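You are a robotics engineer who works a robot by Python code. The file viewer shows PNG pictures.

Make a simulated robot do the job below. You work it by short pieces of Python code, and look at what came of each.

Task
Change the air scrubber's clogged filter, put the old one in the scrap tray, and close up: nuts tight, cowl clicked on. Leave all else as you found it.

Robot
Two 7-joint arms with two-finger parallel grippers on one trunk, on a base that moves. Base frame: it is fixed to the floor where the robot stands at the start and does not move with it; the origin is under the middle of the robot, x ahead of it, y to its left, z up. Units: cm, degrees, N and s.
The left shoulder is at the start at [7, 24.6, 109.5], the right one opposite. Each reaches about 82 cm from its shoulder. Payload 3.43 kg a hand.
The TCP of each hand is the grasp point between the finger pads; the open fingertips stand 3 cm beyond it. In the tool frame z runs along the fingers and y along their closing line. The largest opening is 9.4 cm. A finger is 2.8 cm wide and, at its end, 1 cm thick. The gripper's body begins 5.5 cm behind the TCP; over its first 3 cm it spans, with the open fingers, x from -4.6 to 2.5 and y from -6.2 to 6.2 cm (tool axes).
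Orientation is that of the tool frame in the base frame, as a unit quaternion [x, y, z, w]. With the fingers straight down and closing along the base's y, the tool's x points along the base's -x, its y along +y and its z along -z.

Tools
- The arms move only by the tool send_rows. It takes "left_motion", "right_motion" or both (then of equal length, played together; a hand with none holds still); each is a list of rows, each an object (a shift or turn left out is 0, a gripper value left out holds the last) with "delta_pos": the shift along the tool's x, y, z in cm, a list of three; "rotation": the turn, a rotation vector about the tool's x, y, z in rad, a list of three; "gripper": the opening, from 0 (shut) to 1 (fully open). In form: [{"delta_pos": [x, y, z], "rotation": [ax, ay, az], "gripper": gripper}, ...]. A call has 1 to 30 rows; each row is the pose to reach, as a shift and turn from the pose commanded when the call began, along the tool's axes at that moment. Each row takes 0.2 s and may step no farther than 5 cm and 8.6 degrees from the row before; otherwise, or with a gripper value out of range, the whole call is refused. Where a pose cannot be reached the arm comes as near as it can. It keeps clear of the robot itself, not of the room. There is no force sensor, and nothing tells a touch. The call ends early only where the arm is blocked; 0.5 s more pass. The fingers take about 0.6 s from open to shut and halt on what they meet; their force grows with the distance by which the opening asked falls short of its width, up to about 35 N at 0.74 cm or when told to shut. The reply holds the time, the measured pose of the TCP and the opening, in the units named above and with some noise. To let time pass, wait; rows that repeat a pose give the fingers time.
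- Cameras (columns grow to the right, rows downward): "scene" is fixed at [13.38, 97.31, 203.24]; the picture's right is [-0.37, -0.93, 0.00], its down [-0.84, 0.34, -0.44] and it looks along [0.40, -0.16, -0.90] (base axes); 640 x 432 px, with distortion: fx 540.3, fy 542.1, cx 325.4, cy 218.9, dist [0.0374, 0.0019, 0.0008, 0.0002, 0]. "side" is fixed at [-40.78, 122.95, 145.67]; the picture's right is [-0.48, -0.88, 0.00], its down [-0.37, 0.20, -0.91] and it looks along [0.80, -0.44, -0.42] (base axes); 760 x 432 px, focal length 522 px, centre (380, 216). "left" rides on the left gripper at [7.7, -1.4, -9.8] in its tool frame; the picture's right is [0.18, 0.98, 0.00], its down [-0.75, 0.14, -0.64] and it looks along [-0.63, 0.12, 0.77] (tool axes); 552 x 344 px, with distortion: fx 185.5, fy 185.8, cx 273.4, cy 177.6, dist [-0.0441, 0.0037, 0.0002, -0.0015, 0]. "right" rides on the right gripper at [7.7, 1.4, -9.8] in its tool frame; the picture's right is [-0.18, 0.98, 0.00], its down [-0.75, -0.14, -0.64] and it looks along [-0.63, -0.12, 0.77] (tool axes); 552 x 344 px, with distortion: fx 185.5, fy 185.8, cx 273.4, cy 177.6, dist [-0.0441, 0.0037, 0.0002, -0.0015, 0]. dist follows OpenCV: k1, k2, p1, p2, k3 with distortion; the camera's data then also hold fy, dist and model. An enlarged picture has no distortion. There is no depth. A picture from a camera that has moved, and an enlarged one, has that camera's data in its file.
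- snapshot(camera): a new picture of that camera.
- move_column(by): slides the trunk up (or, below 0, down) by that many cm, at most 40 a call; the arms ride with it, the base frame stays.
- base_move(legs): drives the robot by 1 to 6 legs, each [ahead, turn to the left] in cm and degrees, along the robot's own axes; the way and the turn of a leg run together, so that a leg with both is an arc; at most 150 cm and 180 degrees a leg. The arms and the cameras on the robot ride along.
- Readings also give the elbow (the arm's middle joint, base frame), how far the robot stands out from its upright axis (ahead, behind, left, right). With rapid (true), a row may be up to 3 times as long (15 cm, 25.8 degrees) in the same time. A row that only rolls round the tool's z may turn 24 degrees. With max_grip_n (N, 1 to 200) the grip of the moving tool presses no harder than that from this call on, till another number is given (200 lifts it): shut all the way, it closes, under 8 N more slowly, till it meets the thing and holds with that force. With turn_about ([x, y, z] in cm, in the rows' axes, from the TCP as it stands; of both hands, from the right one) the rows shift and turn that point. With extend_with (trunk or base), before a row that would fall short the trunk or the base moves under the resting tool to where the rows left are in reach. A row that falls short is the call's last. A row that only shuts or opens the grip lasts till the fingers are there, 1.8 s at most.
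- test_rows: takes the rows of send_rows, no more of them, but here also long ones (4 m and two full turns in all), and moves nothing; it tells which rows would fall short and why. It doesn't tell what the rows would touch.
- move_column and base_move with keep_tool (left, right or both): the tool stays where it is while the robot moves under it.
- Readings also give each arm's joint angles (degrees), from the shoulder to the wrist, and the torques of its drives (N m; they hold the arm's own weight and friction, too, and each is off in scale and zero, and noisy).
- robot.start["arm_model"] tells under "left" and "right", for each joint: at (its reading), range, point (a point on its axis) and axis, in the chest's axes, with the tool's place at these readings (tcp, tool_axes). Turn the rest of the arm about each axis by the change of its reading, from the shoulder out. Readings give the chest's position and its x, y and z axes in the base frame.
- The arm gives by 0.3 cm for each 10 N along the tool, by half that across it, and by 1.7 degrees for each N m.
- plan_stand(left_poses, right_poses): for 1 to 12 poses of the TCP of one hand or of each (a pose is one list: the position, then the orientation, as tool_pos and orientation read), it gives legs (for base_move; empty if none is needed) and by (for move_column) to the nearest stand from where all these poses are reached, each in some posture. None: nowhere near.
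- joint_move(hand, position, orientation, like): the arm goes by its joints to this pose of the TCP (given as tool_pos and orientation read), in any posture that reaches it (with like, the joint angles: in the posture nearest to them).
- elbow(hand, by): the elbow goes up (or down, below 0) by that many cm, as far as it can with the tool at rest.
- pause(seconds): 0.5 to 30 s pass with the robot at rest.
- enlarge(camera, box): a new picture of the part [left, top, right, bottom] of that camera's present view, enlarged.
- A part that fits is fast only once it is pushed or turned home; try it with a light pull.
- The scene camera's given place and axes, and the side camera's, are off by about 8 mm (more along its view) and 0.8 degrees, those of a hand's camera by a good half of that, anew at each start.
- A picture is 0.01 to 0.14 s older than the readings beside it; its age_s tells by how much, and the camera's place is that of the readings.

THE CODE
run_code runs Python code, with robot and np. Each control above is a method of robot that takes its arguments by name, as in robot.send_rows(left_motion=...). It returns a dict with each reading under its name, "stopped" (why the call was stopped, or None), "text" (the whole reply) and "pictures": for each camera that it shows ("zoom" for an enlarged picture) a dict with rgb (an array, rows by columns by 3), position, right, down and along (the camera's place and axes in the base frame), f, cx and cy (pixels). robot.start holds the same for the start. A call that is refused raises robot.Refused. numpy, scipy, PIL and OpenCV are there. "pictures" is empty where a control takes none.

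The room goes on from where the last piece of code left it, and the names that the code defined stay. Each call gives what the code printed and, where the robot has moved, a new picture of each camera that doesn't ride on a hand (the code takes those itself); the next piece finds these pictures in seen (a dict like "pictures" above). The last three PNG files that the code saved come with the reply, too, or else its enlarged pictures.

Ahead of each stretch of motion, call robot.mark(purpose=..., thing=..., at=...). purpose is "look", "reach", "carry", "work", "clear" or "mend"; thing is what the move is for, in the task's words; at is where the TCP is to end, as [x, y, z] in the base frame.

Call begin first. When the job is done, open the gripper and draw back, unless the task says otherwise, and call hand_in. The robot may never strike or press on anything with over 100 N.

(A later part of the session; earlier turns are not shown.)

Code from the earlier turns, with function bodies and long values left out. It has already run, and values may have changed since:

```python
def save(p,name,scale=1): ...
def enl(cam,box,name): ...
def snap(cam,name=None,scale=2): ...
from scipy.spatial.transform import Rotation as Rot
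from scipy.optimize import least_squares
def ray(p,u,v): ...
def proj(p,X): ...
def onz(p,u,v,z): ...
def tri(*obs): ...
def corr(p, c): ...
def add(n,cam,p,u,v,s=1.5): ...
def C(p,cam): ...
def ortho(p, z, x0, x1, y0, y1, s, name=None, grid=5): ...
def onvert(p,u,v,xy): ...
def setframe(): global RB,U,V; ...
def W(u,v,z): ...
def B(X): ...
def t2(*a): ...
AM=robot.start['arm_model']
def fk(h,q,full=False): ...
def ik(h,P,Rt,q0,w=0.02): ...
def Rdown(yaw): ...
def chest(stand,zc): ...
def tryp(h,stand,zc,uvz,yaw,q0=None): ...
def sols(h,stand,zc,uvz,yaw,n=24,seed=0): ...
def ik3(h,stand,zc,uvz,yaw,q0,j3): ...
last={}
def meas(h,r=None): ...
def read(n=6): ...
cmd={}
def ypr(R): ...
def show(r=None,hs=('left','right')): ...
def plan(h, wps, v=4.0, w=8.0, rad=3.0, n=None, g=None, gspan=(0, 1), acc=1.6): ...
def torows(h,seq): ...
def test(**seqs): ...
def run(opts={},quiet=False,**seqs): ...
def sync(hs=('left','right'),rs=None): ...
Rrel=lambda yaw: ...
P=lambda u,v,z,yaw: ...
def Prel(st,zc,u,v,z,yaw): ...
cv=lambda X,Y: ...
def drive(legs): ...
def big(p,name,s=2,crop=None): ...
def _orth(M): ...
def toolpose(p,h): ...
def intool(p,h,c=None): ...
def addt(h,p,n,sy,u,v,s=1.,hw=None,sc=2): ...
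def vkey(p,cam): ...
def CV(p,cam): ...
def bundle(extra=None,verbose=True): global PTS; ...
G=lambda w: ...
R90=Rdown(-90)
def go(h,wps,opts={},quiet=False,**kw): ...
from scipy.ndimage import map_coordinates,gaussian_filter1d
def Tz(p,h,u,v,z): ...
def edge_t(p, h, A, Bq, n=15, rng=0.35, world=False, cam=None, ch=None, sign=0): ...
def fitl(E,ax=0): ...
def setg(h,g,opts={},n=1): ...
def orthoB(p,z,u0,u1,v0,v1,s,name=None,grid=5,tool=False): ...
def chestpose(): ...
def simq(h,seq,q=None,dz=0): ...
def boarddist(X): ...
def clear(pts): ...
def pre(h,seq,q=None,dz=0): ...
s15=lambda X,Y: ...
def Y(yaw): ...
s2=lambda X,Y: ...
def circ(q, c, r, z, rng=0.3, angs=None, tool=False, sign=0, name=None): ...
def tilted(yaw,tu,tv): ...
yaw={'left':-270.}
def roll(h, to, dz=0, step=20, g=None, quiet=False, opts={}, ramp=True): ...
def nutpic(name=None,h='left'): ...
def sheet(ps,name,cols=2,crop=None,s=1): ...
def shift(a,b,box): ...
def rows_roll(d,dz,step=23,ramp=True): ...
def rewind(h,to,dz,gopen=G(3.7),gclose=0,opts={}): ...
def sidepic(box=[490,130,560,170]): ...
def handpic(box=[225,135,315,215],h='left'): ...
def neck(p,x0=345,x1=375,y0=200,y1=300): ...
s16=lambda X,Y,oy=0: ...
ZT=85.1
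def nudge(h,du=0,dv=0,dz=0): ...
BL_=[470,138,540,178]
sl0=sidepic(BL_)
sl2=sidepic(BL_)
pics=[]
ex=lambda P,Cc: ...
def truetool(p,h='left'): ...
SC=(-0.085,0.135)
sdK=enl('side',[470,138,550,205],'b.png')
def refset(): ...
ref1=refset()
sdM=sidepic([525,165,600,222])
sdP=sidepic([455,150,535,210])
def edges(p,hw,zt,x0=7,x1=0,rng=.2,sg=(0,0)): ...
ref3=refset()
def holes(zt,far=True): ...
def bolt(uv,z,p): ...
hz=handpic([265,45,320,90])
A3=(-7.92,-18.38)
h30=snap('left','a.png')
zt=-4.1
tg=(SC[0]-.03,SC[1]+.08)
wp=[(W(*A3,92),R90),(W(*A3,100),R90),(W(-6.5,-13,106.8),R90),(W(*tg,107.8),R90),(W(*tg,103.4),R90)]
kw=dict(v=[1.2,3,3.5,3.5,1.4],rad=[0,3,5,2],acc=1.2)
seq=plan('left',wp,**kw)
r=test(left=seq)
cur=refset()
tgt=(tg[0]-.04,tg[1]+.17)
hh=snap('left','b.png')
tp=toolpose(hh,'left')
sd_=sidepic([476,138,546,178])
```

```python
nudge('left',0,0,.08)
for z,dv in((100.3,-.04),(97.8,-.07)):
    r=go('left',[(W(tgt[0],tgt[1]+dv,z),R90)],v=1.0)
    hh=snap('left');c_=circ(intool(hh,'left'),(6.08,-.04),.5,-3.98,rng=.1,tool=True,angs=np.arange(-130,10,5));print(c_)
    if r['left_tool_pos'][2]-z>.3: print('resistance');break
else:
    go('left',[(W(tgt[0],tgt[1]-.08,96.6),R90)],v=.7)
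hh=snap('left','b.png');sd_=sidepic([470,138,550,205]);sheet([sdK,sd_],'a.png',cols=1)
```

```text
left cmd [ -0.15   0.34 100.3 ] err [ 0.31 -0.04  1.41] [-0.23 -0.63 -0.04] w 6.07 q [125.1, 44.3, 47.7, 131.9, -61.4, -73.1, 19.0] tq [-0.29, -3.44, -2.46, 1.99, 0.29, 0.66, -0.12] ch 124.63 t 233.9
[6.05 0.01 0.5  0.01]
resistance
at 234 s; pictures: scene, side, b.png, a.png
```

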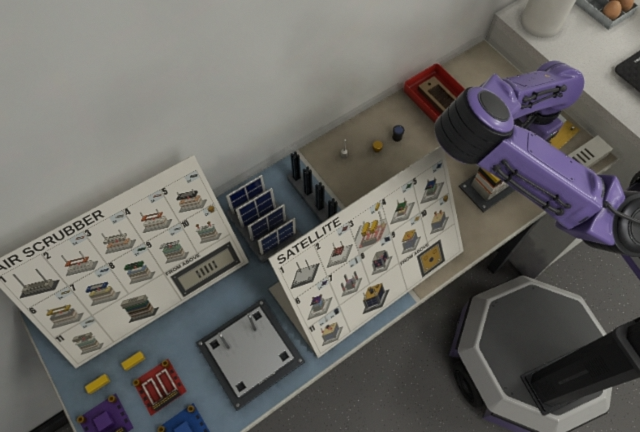

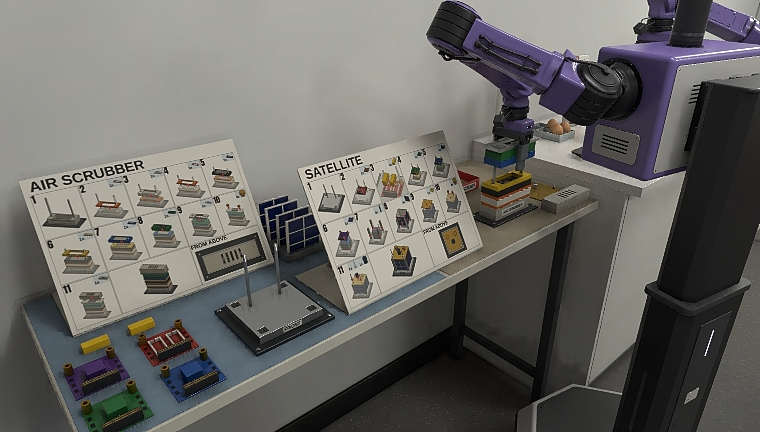

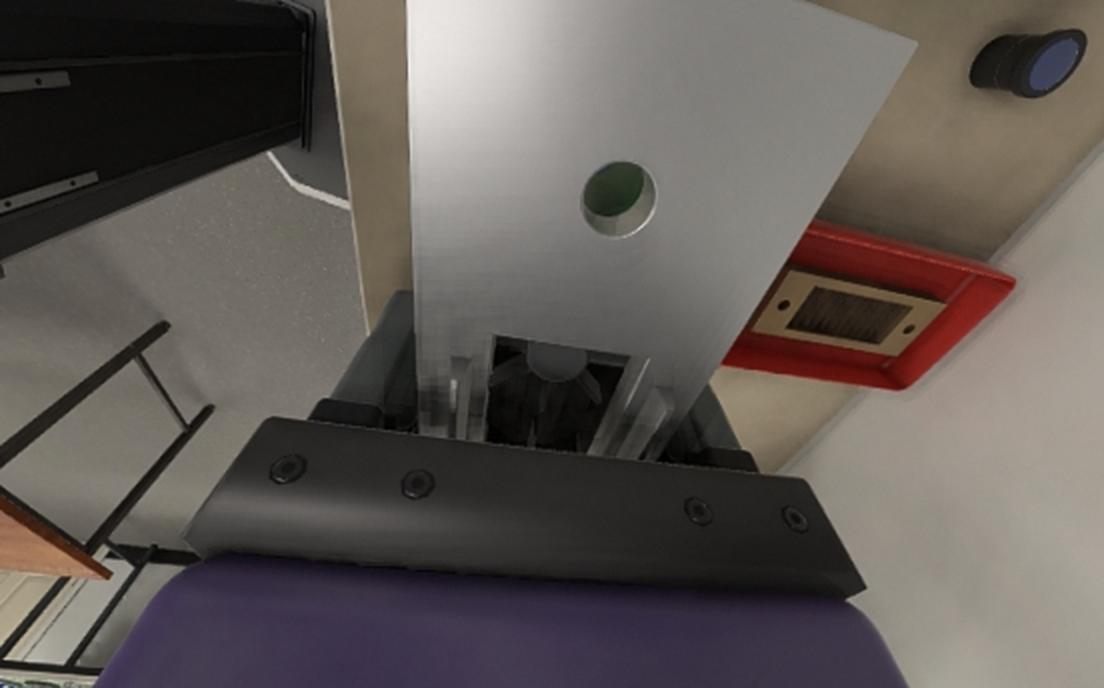

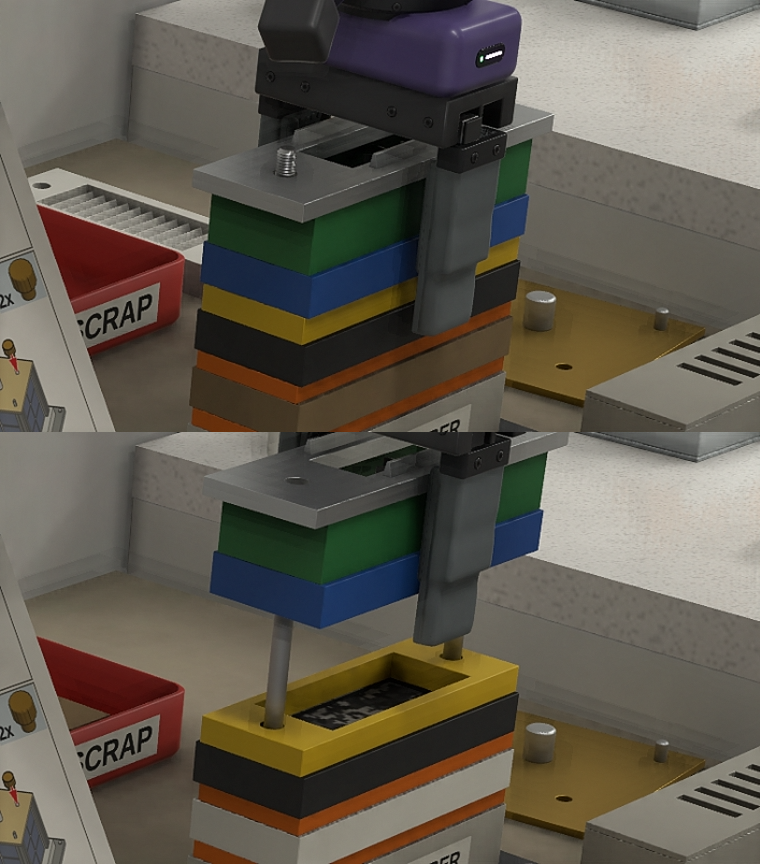

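```python
def jac(h,q):
    m=AM[h];R=np.eye(3);t=np.zeros(3);ax=[];pt=[]
    for i in range(7):
        p=np.array(m['point'][i]);a=np.array(m['axis'][i]);a=a/np.linalg.norm(a);ax.append(R@a);pt.append(R@p+t)
        Ri=Rot.from_rotvec(a*np.radians(q[i]-m['at'][i])).as_matrix();t=t+R@(p-Ri@p);R=R@Ri
    P=R@np.array(m['tcp'])+t;M=RB.T@chestpose()[1]
    return np.array([np.r_[M@np.cross(a,(P-p)/100),M@a] for a,p in zip(ax,pt)])
def wrench(t,t0,q):
    J=jac('left',q);w=1/np.array([.6,.45,.45,.3,.07,.07,.04])
    return np.linalg.lstsq(J*w[:,None],-(np.array(t)-t0)*w,rcond=None)[0]
free=np.array([11.6,-1.1,7.9,-1.9,-.05,.03,.01])
print('jam',wrench(last['left_joint torques'],free,last['left_joint angles']))
print('before',wrench([11.55,-0.85,7.34,-2.36,-0.15,-0.31,-0.03],free,last['left_joint angles']))
sj=sidepic([482,146,532,174]);big(sj,'a.png',1.5)
big(sdP,'b.png',4,crop=(350,65,420,130));big(hz,'c.png',1)
tp=toolpose(hh,'left');print(B(tp[0]),ypr(tp[1]))
```

```text
jam [ 3.75 -0.83 40.28  0.89  0.38  0.14]
before [-1.52 -1.63  0.3  -0.05 -0.21  0.04]
[ -0.24   0.3  101.89] [-89.94   0.66  -0.3 ]
at 234 s; pictures: a.png, b.png, c.png
```

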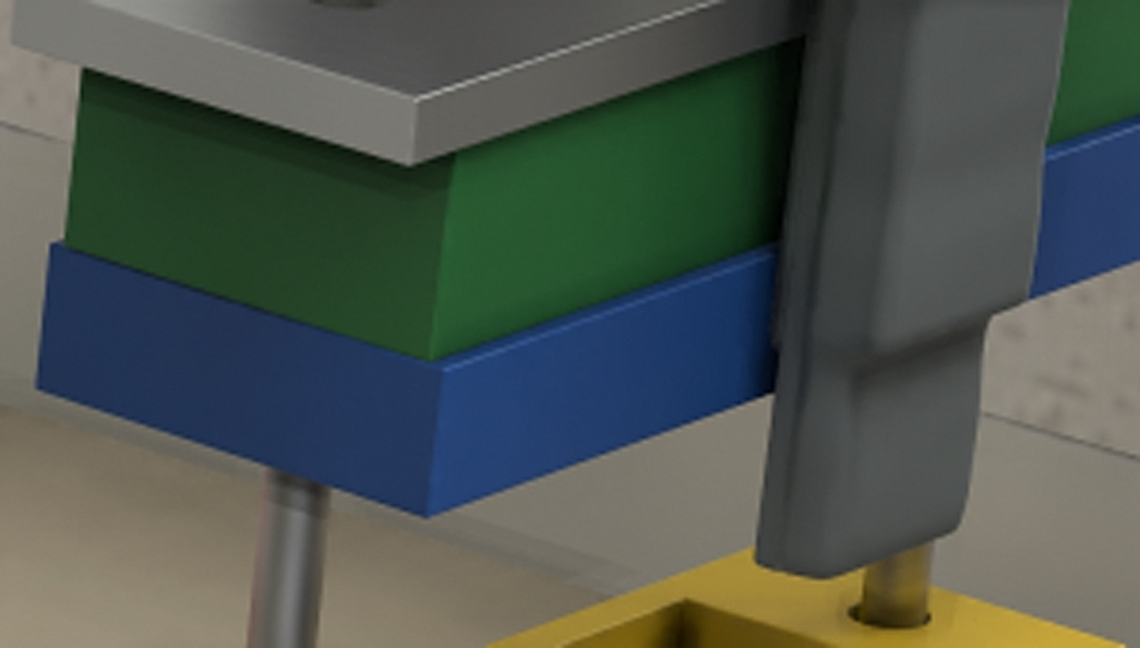

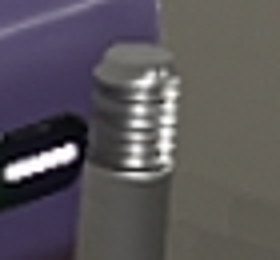

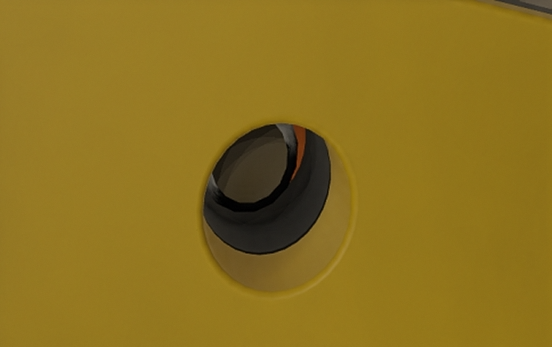

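```python
J=jac('left',[125.6, 44.7, 48.3, 132.0, -59.5, -74.4, 18.7]);print(np.round(J,3))
def latf(t,t0,q,dz=-1.0):
    J=jac('left',q);w=1/np.array([.6,.45,.45,.3,.05,.05,.04])
    A=np.c_[J[:,0]+J[:,4]*dz/100,J[:,1]-J[:,3]*dz/100,J[:,2],J[:,5]]
    x=np.linalg.lstsq(A*w[:,None],-(np.array(t)-t0)*w,rcond=None)[0];return x,np.sqrt(np.diag(np.linalg.inv((A*w[:,None]).T@(A*w[:,None]))))
f0=np.array([11.72,-1.14,8.15,-2.0,-0.05,0.04,0.02])
print(latf([11.55,-0.85,7.34,-2.36,-0.15,-0.31,-0.03],f0,[125.6, 44.7, 48.3, 132.0, -59.5, -74.4, 18.7]))
print('black',latf([10.75,-1.0,7.84,-2.3,-0.07,-0.1,0.05],np.array([10.48,-1.7,7.25,-2.2,-0.08,0.05,0.04]),[128.0,46.3,50.6,132.4,-54.6,-78.3,18.6]))
```

```text
[[ 0.22 -0.05  0.29 -0.21 -0.98 -0.  ]
 [ 0.1   0.09  0.06 -0.57  0.12  0.81]
 [ 0.06 -0.27  0.26 -0.71 -0.57 -0.42]
 [-0.41  0.01 -0.07  0.15  0.45 -0.88]
 [-0.17 -0.01 -0.   -0.03  0.89  0.45]
 [-0.05 -0.16 -0.   -0.82  0.28  0.5 ]
 [-0.   -0.   -0.   -0.    0.    1.  ]]
(array([-0.49, -1.87,  0.63,  0.04]), array([0.28, 0.33, 1.3 , 0.04]))
black (array([ 0.11, -0.99, -2.53, -0.01]), array([0.27, 0.33, 1.27, 0.04]))
at 234 s; pictures: none, as the robot has not moved
```

```python
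robot.mark(purpose='mend',thing='top plate, fan and blue layer',at=[float(x) for x in W(*SC,96.5)])
c0=B(cmd['left'][0])
r=go('left',[(W(c0[0],c0[1],101.8),R90),(W(c0[0]-.02,c0[1]-.11,102.1),R90)],v=[1,.3],rad=0)
print(latf(r['left_joint torques'],f0,r['left_joint angles']))
hh=snap('left');print(circ(intool(hh,'left'),(6.08,-.02),.5,-4.08,rng=.12,tool=True));edges(hh,2.78,-4.08,x0=7,x1=2,rng=.25);tp=toolpose(hh,'left');print(B(tp[0]),ypr(tp[1]))
sd2=sidepic([476,138,546,178]);big(sd2,'a.png',1.5);hz=handpic([280,70,340,125]);big(hz,'b.png')
```

```text
left cmd [ -0.17   0.23 102.1 ] err [ 0.16 -0.02 -0.19] [ 0.09  0.07 -0.04] w 6.0 q [124.8, 44.7, 48.7, 132.0, -60.0, -74.6, 19.1] tq [12.17, -1.5, 8.31, -1.92, 0.06, -0.08, 0.0] ch 124.56 t 235.1
(array([ 0.66, -0.88, -1.82,  0.02]), array([0.28, 0.33, 1.31, 0.04]))
[ 6.07 -0.    0.5   0.01]
edges [-2.81  0.03  0.01] [2.79 0.41 0.  ] centre y -0.013 yaw 0.22
[ -0.02   0.21 102.14] [-90.01  -0.07   0.03]
at 235 s; pictures: scene, side, a.png, b.png
```

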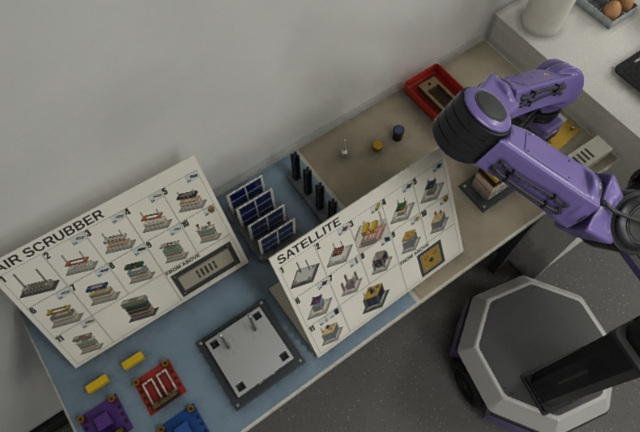

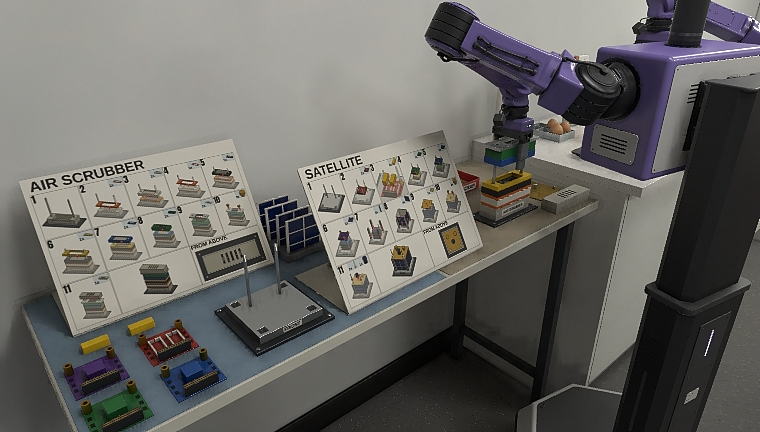

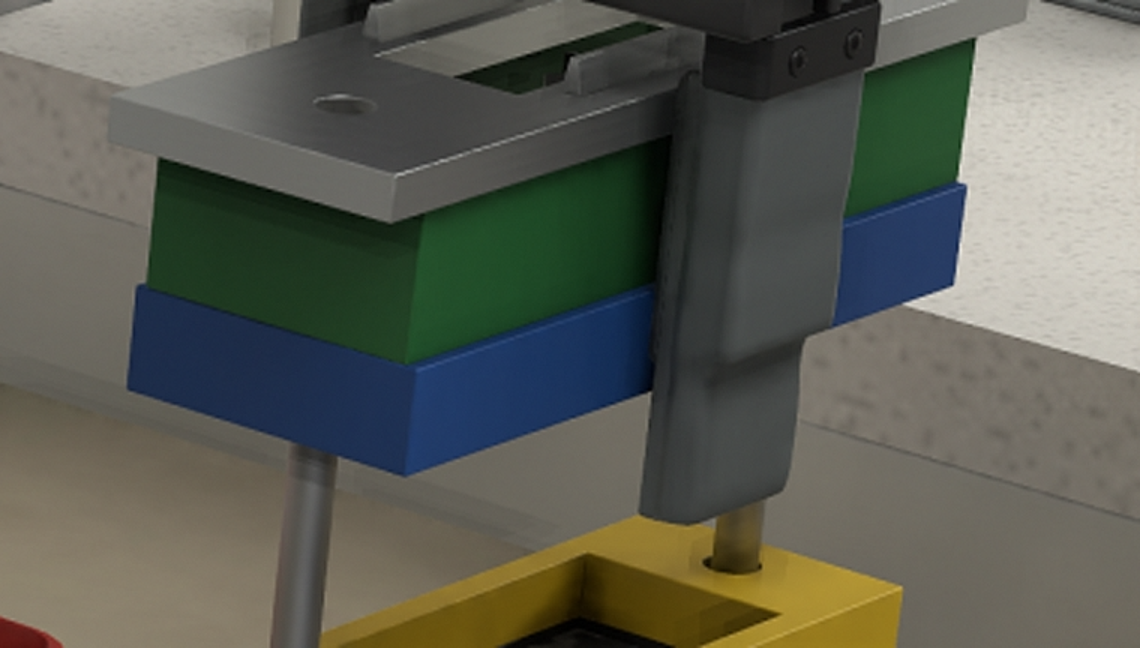

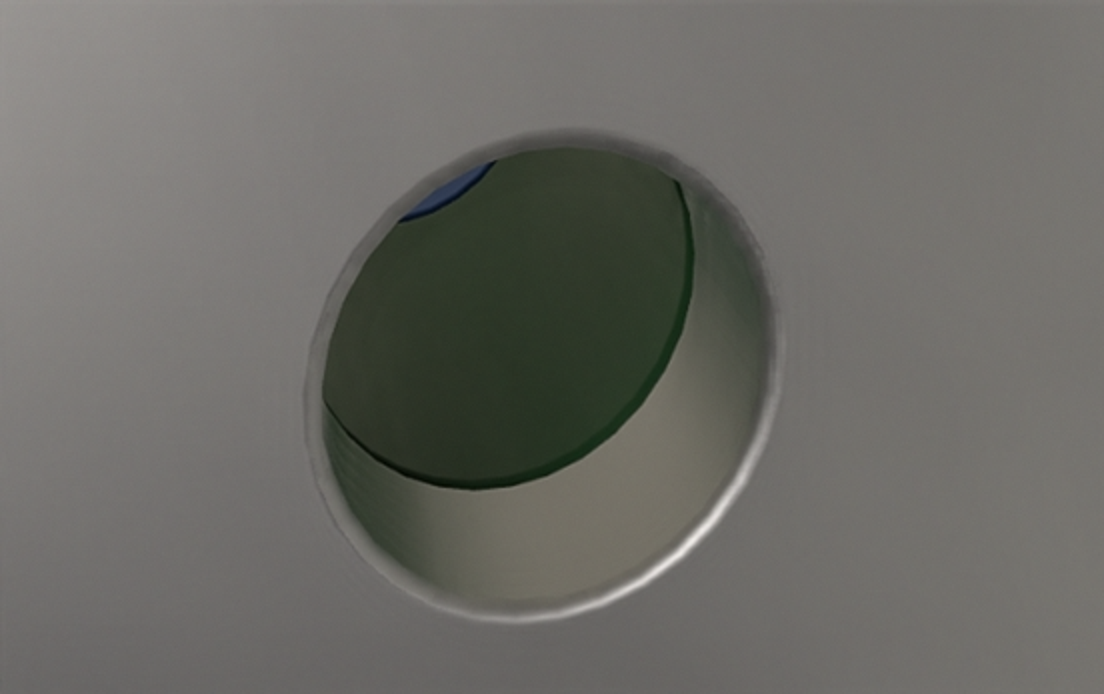

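```python
def hoff(p,pts,z):
    # mean offset (cm, to the picture's right) of silhouettes, from the line of sight through the stack's centre
    q=CV(p,'side');out=[]
    for uv,xy in pts:
        X=onvert(q,*uv,W(*xy,0)[:2]);e=(X-W(*xy,0));e[2]=0;out.append(e@np.r_[q['right'][:2],0])
    return np.round(out,3)
def xedge(p,y,x0,x1):
    row=p['rgb'][int(y)-2:int(y)+3,x0:x1].astype(float).mean(0);g=np.linalg.norm(gaussian_filter1d(row,1,axis=0,order=1),axis=1);i=g[1:-1].argmax()+1
    return x0+i+.5*(g[i-1]-g[i+1])/(g[i-1]-2*g[i]+g[i+1]),int(y)
for nm,p,yl,yr in [('now',sd2,225,160),('ref1',ref1['side'],180,110)]:
    xl=xedge(p,yl,78,105);xr=xedge(p,yr,630,662)
    print(nm,xl,xr,hoff(p,[(xl,(SC[0]+2.75,SC[1]+7.5)),(xr,(SC[0]-2.75,SC[1]-7.5))],0))
p=ref3['side'];print('rods',hoff(p,[(xedge(p,330,184,198),(SC[0],6.3)),(xedge(p,330,215,232),(SC[0],6.3)),(xedge(p,300,470,490),(SC[0],-6.03)),(xedge(p,300,505,522),(SC[0],-6.03))],0))
```

```text
now (np.float64(87.27065441167474), 225) (np.float64(639.1836117349574), 160) [-0.05 -0.04]
ref1 (np.float64(93.47191287440486), 180) (np.float64(648.0594883188517), 110) [0.   0.01]
rods [-0.36  0.36 -0.37  0.38]
at 235 s; pictures: none, as the robot has not moved
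```

```python
c0=B(cmd['left'][0]);cu,cv_=c0[0]-.04,c0[1]-.02
ok=True
for z in (101.25,100.4,98.9,97.9):
    r=go('left',[(W(cu,cv_,z),R90)],v=.8,quiet=True)
    e=r['left_tool_pos'][2]-z;f=latf(r['left_joint torques'],f0,r['left_joint angles'],dz=(100.6-z))[0];print(z,'z err',round(e,2),'pos',B(r['left_tool_pos']),'force',f,r['left_joint torques'])
    if e>.22 and f[2]>6: ok=False;print('resistance');break
    cv_-=.012
hh=snap('left','b.png');sd_=sidepic([470,138,550,205]);sheet([sdK,sd_],'a.png',cols=1)
```

```text
101.25 z err -0.07 pos [  0.06   0.17 101.18] force [ 0.12 -0.07  0.07 -0.01] [12.32, -0.56, 7.85, -1.35, -0.06, 0.05, 0.04]
100.4 z err -0.08 pos [  0.07   0.23 100.32] force [-0.01  0.05  0.82 -0.01] [11.81, -1.33, 7.91, -1.63, -0.07, 0.05, 0.04]
98.9 z err -0.03 pos [ 0.04  0.21 98.87] force [ 0.23  0.02  0.65 -0.01] [11.95, -1.14, 7.87, -1.23, -0.06, 0.06, 0.05]
97.9 z err -0.07 pos [-0.05  0.09 97.83] force [ 0.96  0.1  -0.83  0.05] [12.77, -0.54, 7.85, -0.43, -0.03, 0.09, 0.0]
at 239 s; pictures: scene, side, b.png, a.png
```

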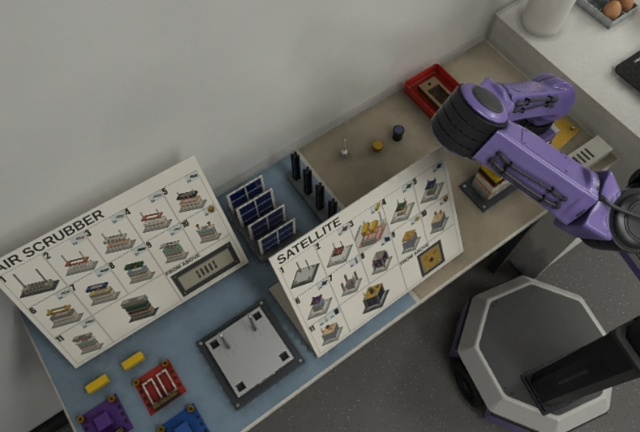

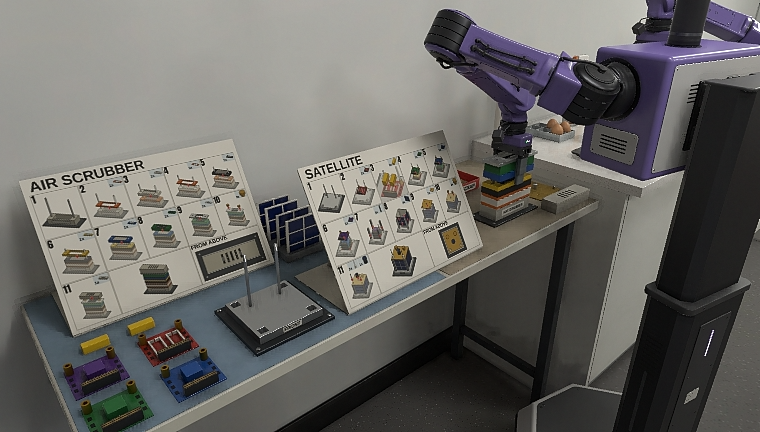

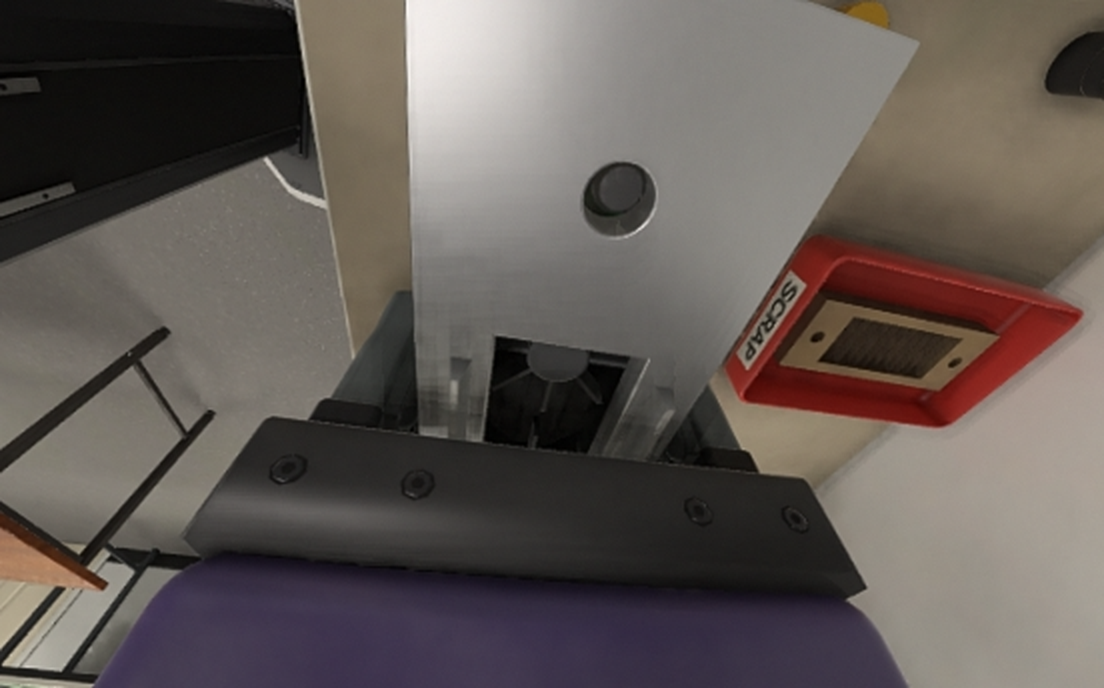

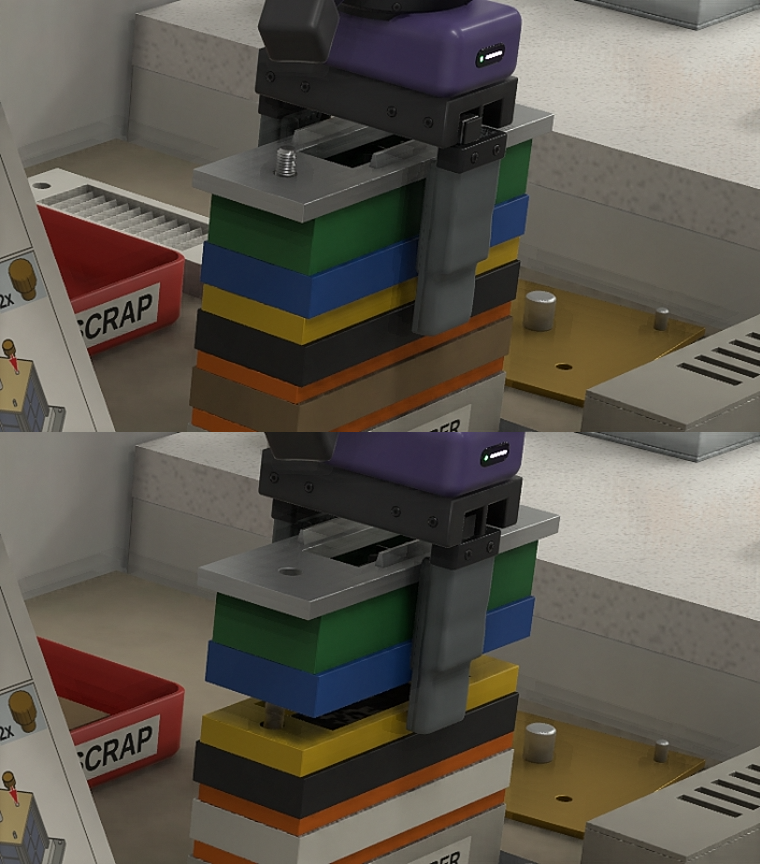

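```python
print('rod',Tz(hh,'left',*s2(620,187),97.83-101.67))
robot.mark(purpose='carry',thing='top plate, fan and blue layer',at=[float(x) for x in W(*SC,96.5)])
r=go('left',[(W(cu+.02,cv_+.02,96.52),R90)],v=.7)
e=r['left_tool_pos'][2]-96.52;print(latf(r['left_joint torques'],f0,r['left_joint angles'],dz=4)[0])
sd1_=sidepic([470,138,550,205])
if e<.3: setg('left',G(7.2))
sd_=sidepic([470,138,550,205]);sheet([sdK,sd_],'a.png',cols=1);hh=snap('left','b.png')
```

```text
rod [ 6.2   0.02 -3.84]
left cmd [-0.19  0.19 96.52] err [ 0.26 -0.05 -0.06] [ 0.07 -0.09 -0.04] w 6.0 q [117.3, 41.7, 45.9, 129.7, -70.7, -68.3, 20.7] tq [11.8, -0.51, 7.65, -0.34, -0.04, 0.02, 0.01] ch 124.32 t 239.9
[ 1.04 -0.42  0.37  0.05]
left w 7.22 pos [ 0.05  0.12 96.46] tq [11.11, -1.35, 6.89, -0.82, 0.02, -0.05, 0.04] t 240.5
at 241 s; pictures: scene, side, a.png, b.png
```

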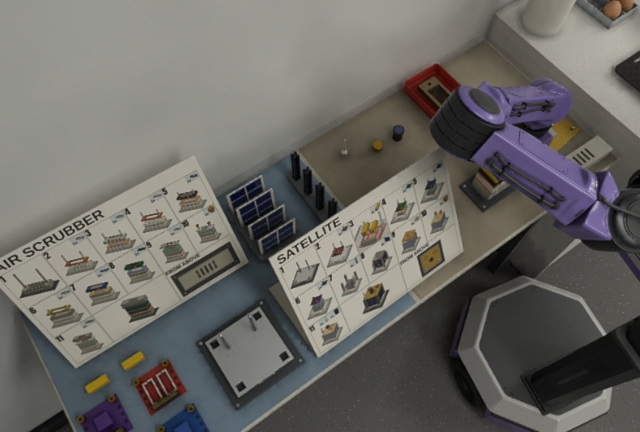

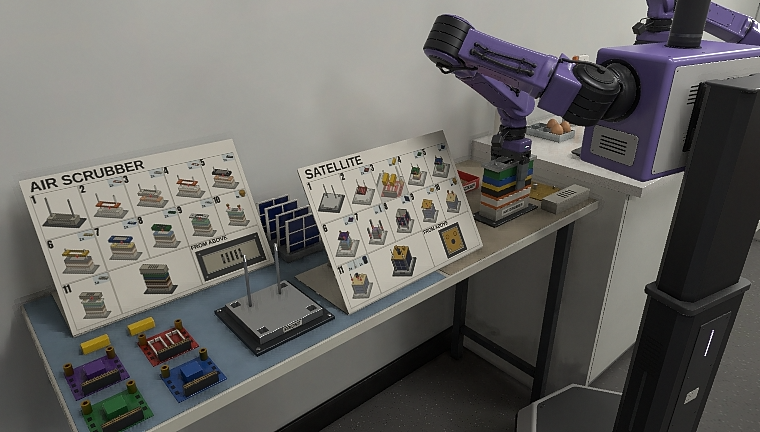

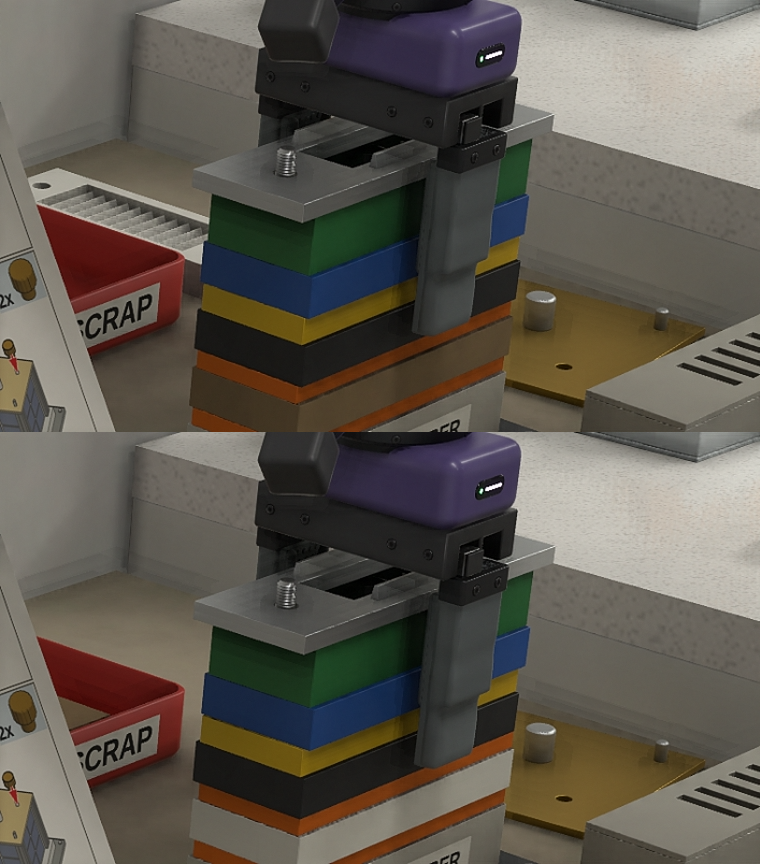

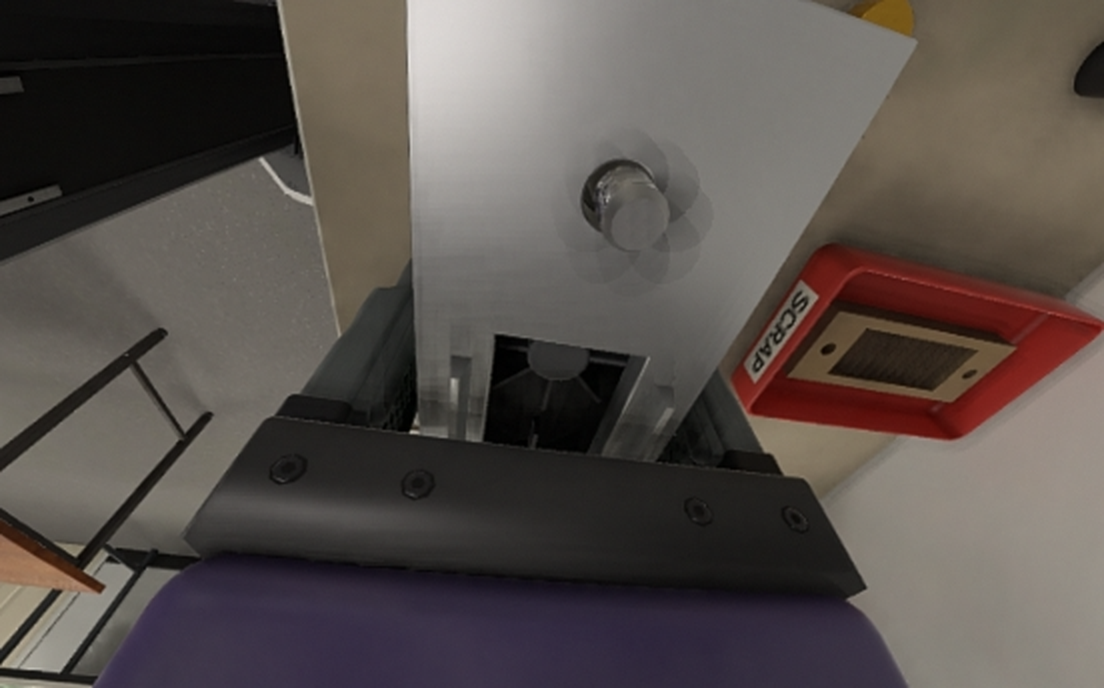

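```python
print('rod',Tz(hh,'left',*s2(638,222),96.46-101.67),'hole',circ(intool(hh,'left'),(6.08,0),.5,-4.14,rng=.12,tool=True,angs=np.arange(-130,10,5)))
nudge('left',.11,-.05,-.04)
PN2=(11.98,-11.52);PN1=(12.87,-17.01);ZNP=ZT+2.35+1.48
robot.mark(purpose='reach',thing='left nut',at=[float(x) for x in W(*PN2,ZNP)])
c0=B(cmd['left'][0])
wp=[(W(*c0[:2],107.5),R90),(W(8,-7,107),Y(-30)),(W(*PN2,100),Y(30)),(W(*PN2,92.3),Y(42))]
kw=dict(v=[3,3.5,3.5,3],rad=[2,4,3],w=8.3,g=G(4.2),gspan=(.35,.7))
seq=plan('left',wp,**kw);print(len(seq));q1=pre('left',seq);r=test(left=seq);assert 'every row' in r['text']
go('left',wp,**kw);yaw['left']=42.
h31=snap('left','a.png');a=handpic([215,70,335,210]);tp=toolpose(a,'left');print(B(tp[0]),ypr(tp[1]))
zz=(B(tp[0])[2]+last['left_tool_pos'][2]+92.3)/3
nc=circ(intool(a,'left'),(0,0),1.37,zz-ZT-2.35,angs=np.arange(65,296,5),tool=True);print('nut',nc);big(a,'b.png')
```

```text
rod [ 6.19  0.01 -5.21] hole [ 6.11 -0.04  0.5   0.  ]
23
pred q [117.  -1.  30.  88. -29. -47. 116.] el [ -1.   8. 135.] max ik err 0.0 board clearance 10.7
every row is in reach
left cmd [ 11.98 -11.52  92.3 ] err [0.14 0.07 0.1 ] [-0.2   0.3   0.13] w 4.19 q [117.3, -1.3, 29.4, 87.9, -28.8, -47.0, 115.6] tq [15.57, 1.7, 3.9, -4.82, 0.1, -0.07, 0.05] ch 124.35 t 245.7
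[ 11.96 -11.35  92.42] [42.1  -0.13 -0.08]
nut [ 0.16 -0.07  1.36  0.02]
at 246 s; pictures: scene, side, a.png, b.png
```

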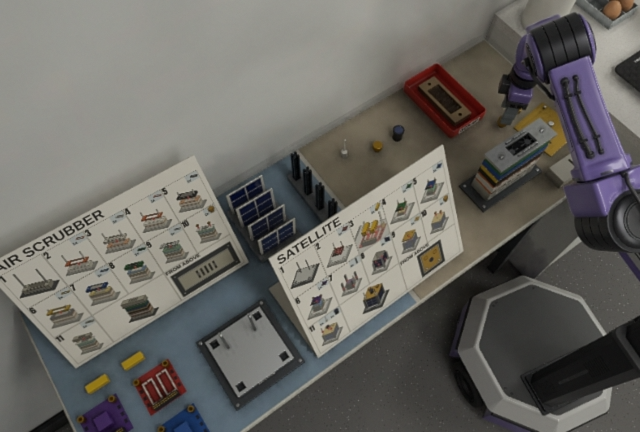

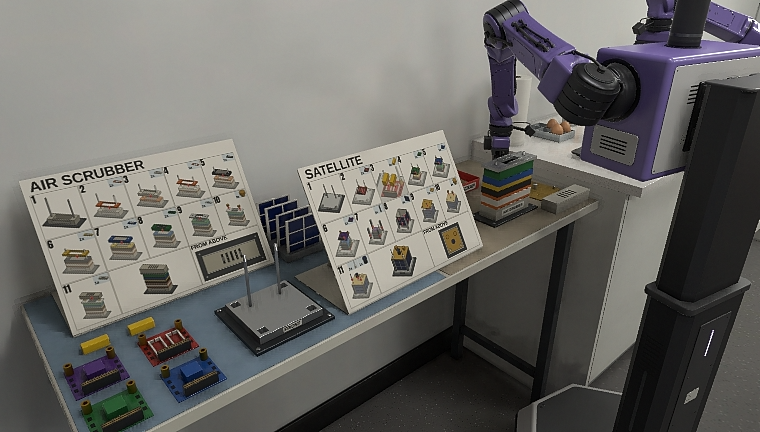

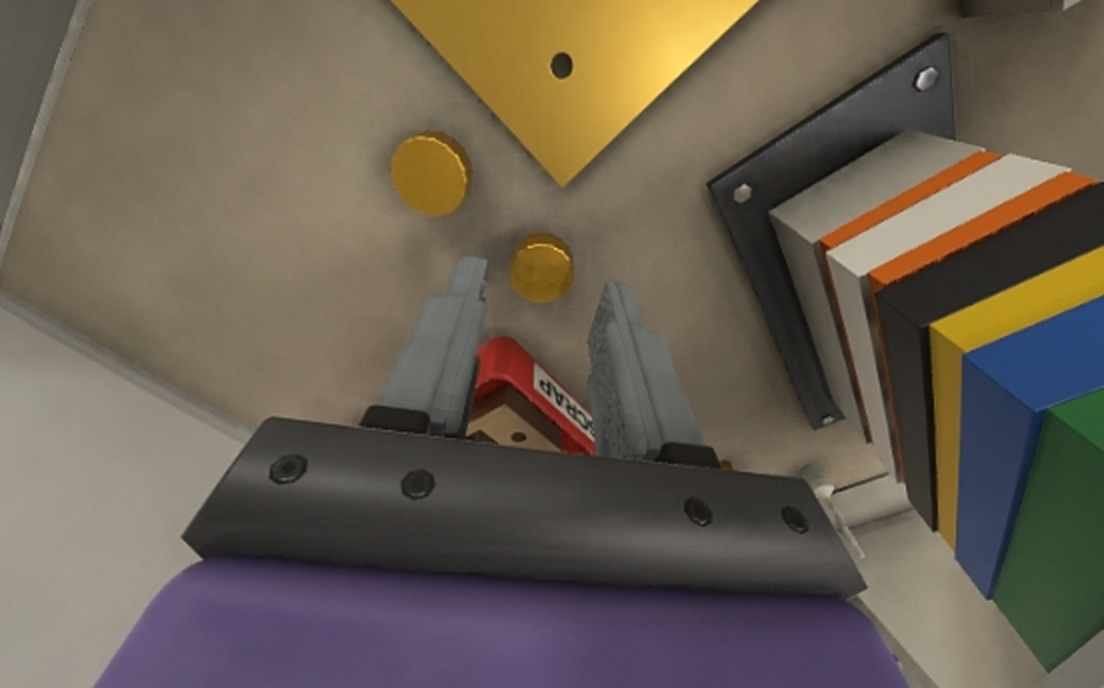

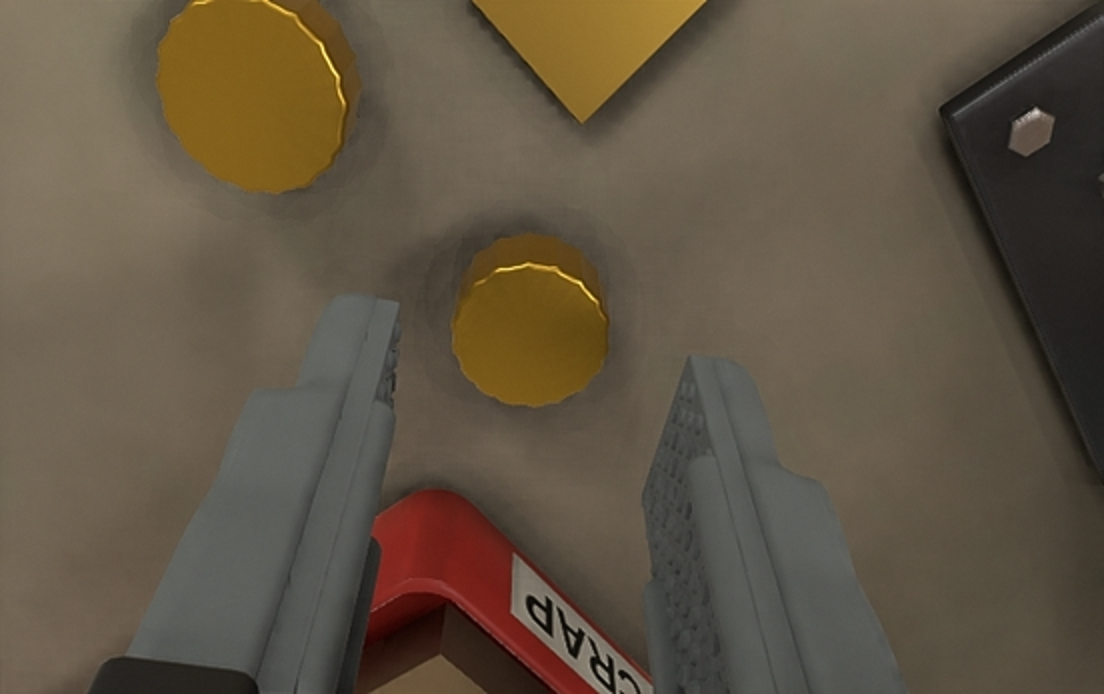

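```python
def tnudge(h,dx,dy,dz=0):
    # the thing was seen at (dx,dy) in the tool frame, where it should be at 0
    P,R=cmd[h];cmd[h]=(P-R@np.array([dx,dy,0])+[0,0,dz],R)
tnudge('left',nc[0]-.04,nc[1]+.02,.08)
go('left',[(W(*PN2,ZNP),Y(42))],v=1.4)
a=handpic();print('open',circ(intool(a,'left'),(0,0),1.35,1.48,angs=np.arange(100,261,4),tool=True))
NL=(-0.09,6.30);NR=(-0.08,-6.05)
robot.mark(purpose='carry',thing='left nut',at=[float(x) for x in W(*NL,104.95)])
setg('left',0);assert 2.5<last['left_width']<2.8
wp=[(W(*PN2,101),Y(44)),(W(8,-5,109.5),Y(52)),(W(*NL,110.5),Y(62)),(W(*NL,108.0),Y(62))]
kw=dict(v=[3,3.5,3.5,1.4],rad=[3,4,1.8],w=8.3)
seq=plan('left',wp,**kw);q1=pre('left',seq);r=test(left=seq);assert 'every row' in r['text']
go('left',wp,**kw);yaw['left']=62.
a=handpic();ncL=circ(intool(a,'left'),(0,0),1.35,1.48,angs=np.arange(135,226,4),tool=True);print('held',ncL);tp=toolpose(a,'left');print(B(tp[0]),ypr(tp[1]))
hz=handpic([235,95,315,185]);big(hz,'a.png');sd_=sidepic([470,130,540,175]);big(sd_,'b.png',1.5);hh=snap('left','c.png')
```

```text
left cmd [ 11.98 -11.52  88.93] err [-0.08 -0.1  -0.07] [-0.06  0.22  0.13] w 4.19 q [112.5, -3.6, 27.5, 84.7, -29.9, -43.8, 114.8] tq [15.68, 1.39, 3.59, -4.47, -0.07, 0.08, 0.01] ch 124.35 t 247.0
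open [-0.03  0.01  1.36  0.01]
left w 2.66 pos [ 11.89 -11.61  88.83] tq [16.03, 1.41, 3.87, -4.51, -0.03, 0.13, 0.01] t 247.5
pred q [167.  28.  16. 138. -30. -53. 134.] el [-15.  26. 149.] max ik err 0.0 board clearance 16.6
every row is in reach
left cmd [ -0.09   6.3  108.  ] err [-0.03 -0.07 -0.1 ] [ 0.2  -0.16  0.25] w 2.63 q [166.9, 25.3, 15.4, 137.9, -29.1, -50.6, 131.7] tq [7.97, -2.19, 3.37, -4.66, -0.06, 0.08, -0.01] ch 124.32 t 251.0
held [-0.14 -0.03  1.28  0.01]
[ -0.16   6.26 107.9 ] [62.01  0.21  0.21]
at 251 s; pictures: scene, side, a.png, b.png, c.png
```

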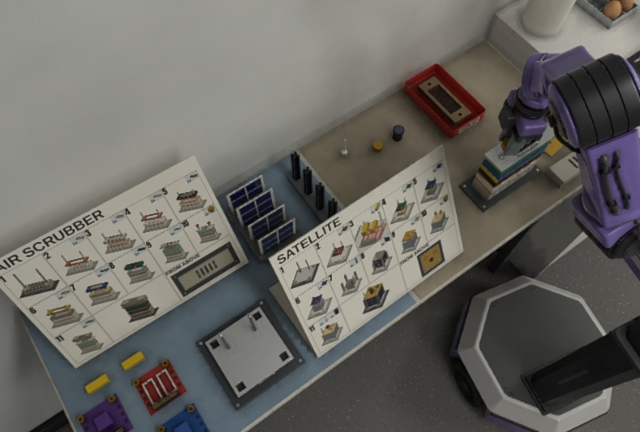

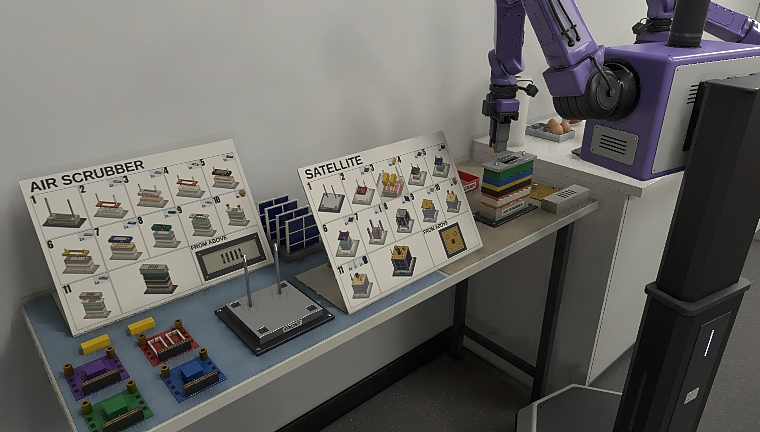

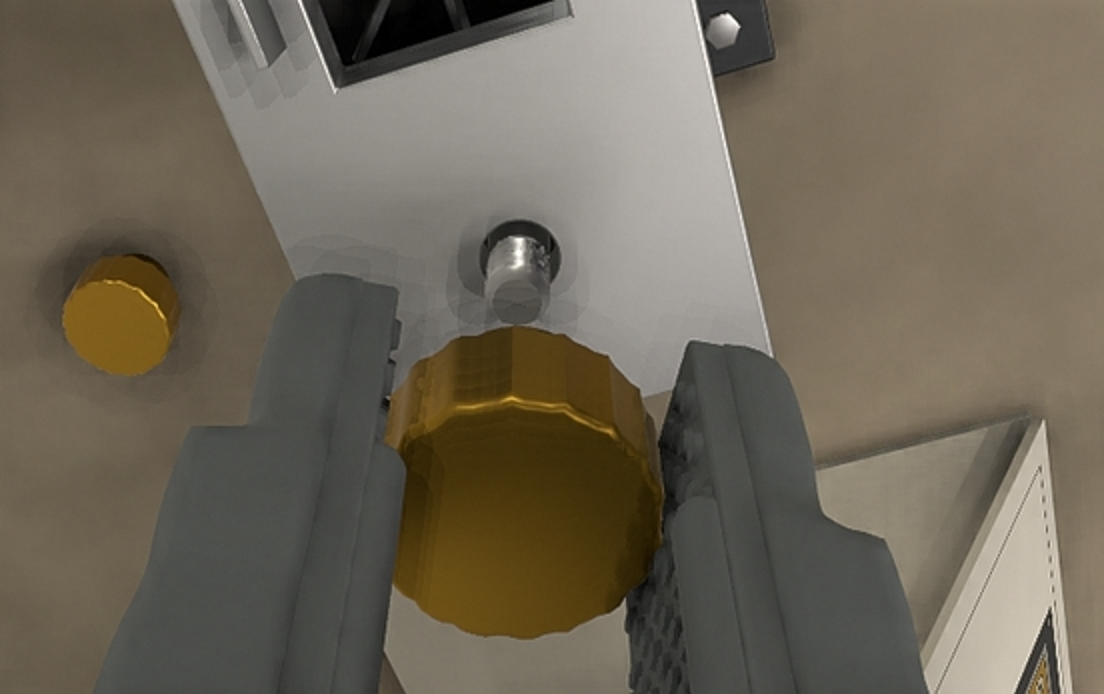

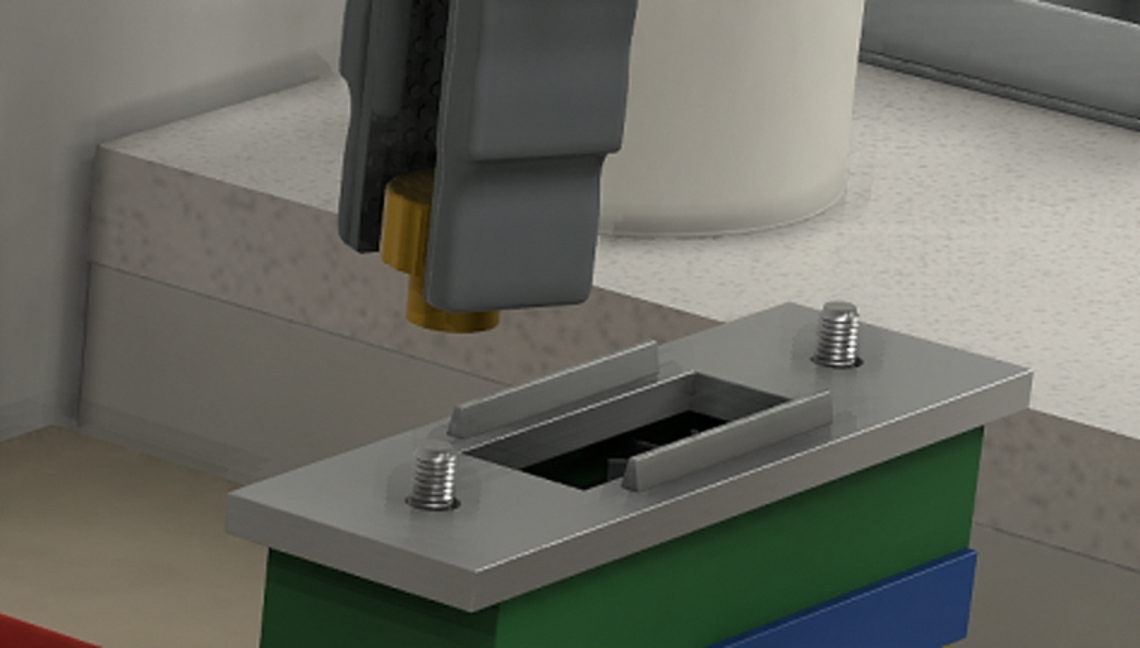

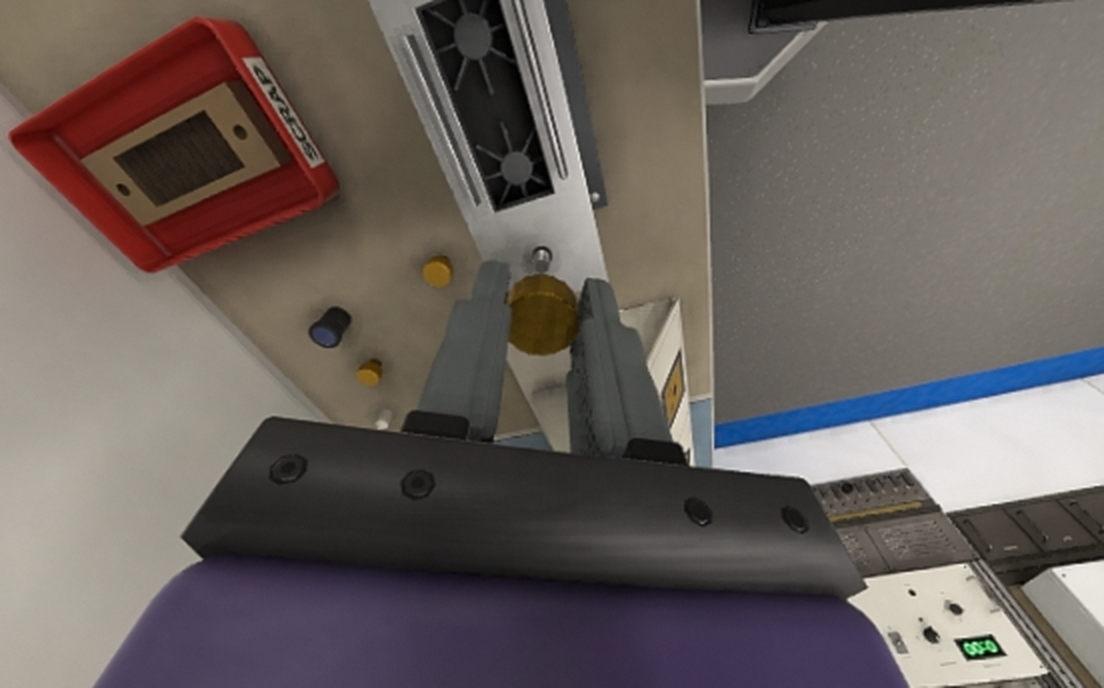

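```python
T_=intool(hz,'left');rt=onz(T_,*s2(516,299),107.9-101.67);print('rod tip',rt)
def nutfit(p,z,pts):
    E=np.array([onz(intool(p,'left'),*s2(*uv),z) for uv in pts]);s=least_squares(lambda c:np.linalg.norm(E[:,:2]-c[:2],axis=1)-c[2],[0,0,1.35]);return s.x
nf=nutfit(hz,1.40,[(513,401),(559,405),(468,407),(424,430),(612,433),(662,510),(640,572),(590,616),(540,636),(488,636),(440,618),(402,585)]);print('nut',nf)
q=CV(sd_,'side');zb=B(onvert(q,*s15(453,318),W(*NL,0)[:2]));print('neck bottom centre',zb,hoff(sd_,[(s15(407,318),NL),(s15(499,318),NL),(s15(414,480),NL),(s15(457,480),NL)],0))
Rm=tp[1];d=rt[:2]-nf[:2];print('move (u,v)',RB.T@Rm@np.r_[d,0])
```

```text
rod tip [-0.13 -0.05  6.23]
nut [-0.01 -0.01  1.32]
neck bottom centre [ -0.15   6.26 104.17] [-0.72  0.85 -0.33  0.41]
move (u,v) [0.09 0.09 0.  ]
at 251 s; pictures: none, as the robot has not moved
```

```python
tnudge('left',-.06,-.04,-.08)
t0=np.array(last['left_joint torques'])
r=go('left',[(W(*NL,105.8),Y(62)),(W(*NL,105.0),Y(62))],v=[1,.4],rad=0)
print(latf(r['left_joint torques'],t0,r['left_joint angles'],dz=-3.5)[0])
sd_=sidepic(BL_);a=handpic();print(circ(intool(a,'left'),(0,0),1.35,1.40,angs=np.arange(135,226,4),tool=True))
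sheet([sl0,pics[3] if 0 else sl2,sd_],'a.png',crop=(150,100,450,340),s=1.6,cols=3)
```

```text
left cmd [ -0.09   6.3  105.  ] err [ 0.04 -0.14 -0.1 ] [-0.06 -0.15 -0.07] w 2.63 q [161.9, 22.4, 14.1, 138.1, -34.0, -43.2, 131.5] tq [8.09, -1.83, 3.17, -4.23, -0.06, -0.08, 0.0] ch 124.32 t 252.5
[ 0.52 -0.71 -0.14 -0.  ]
[-0.06 -0.05  1.28  0.01]
at 253 s; pictures: scene, side, a.png
```

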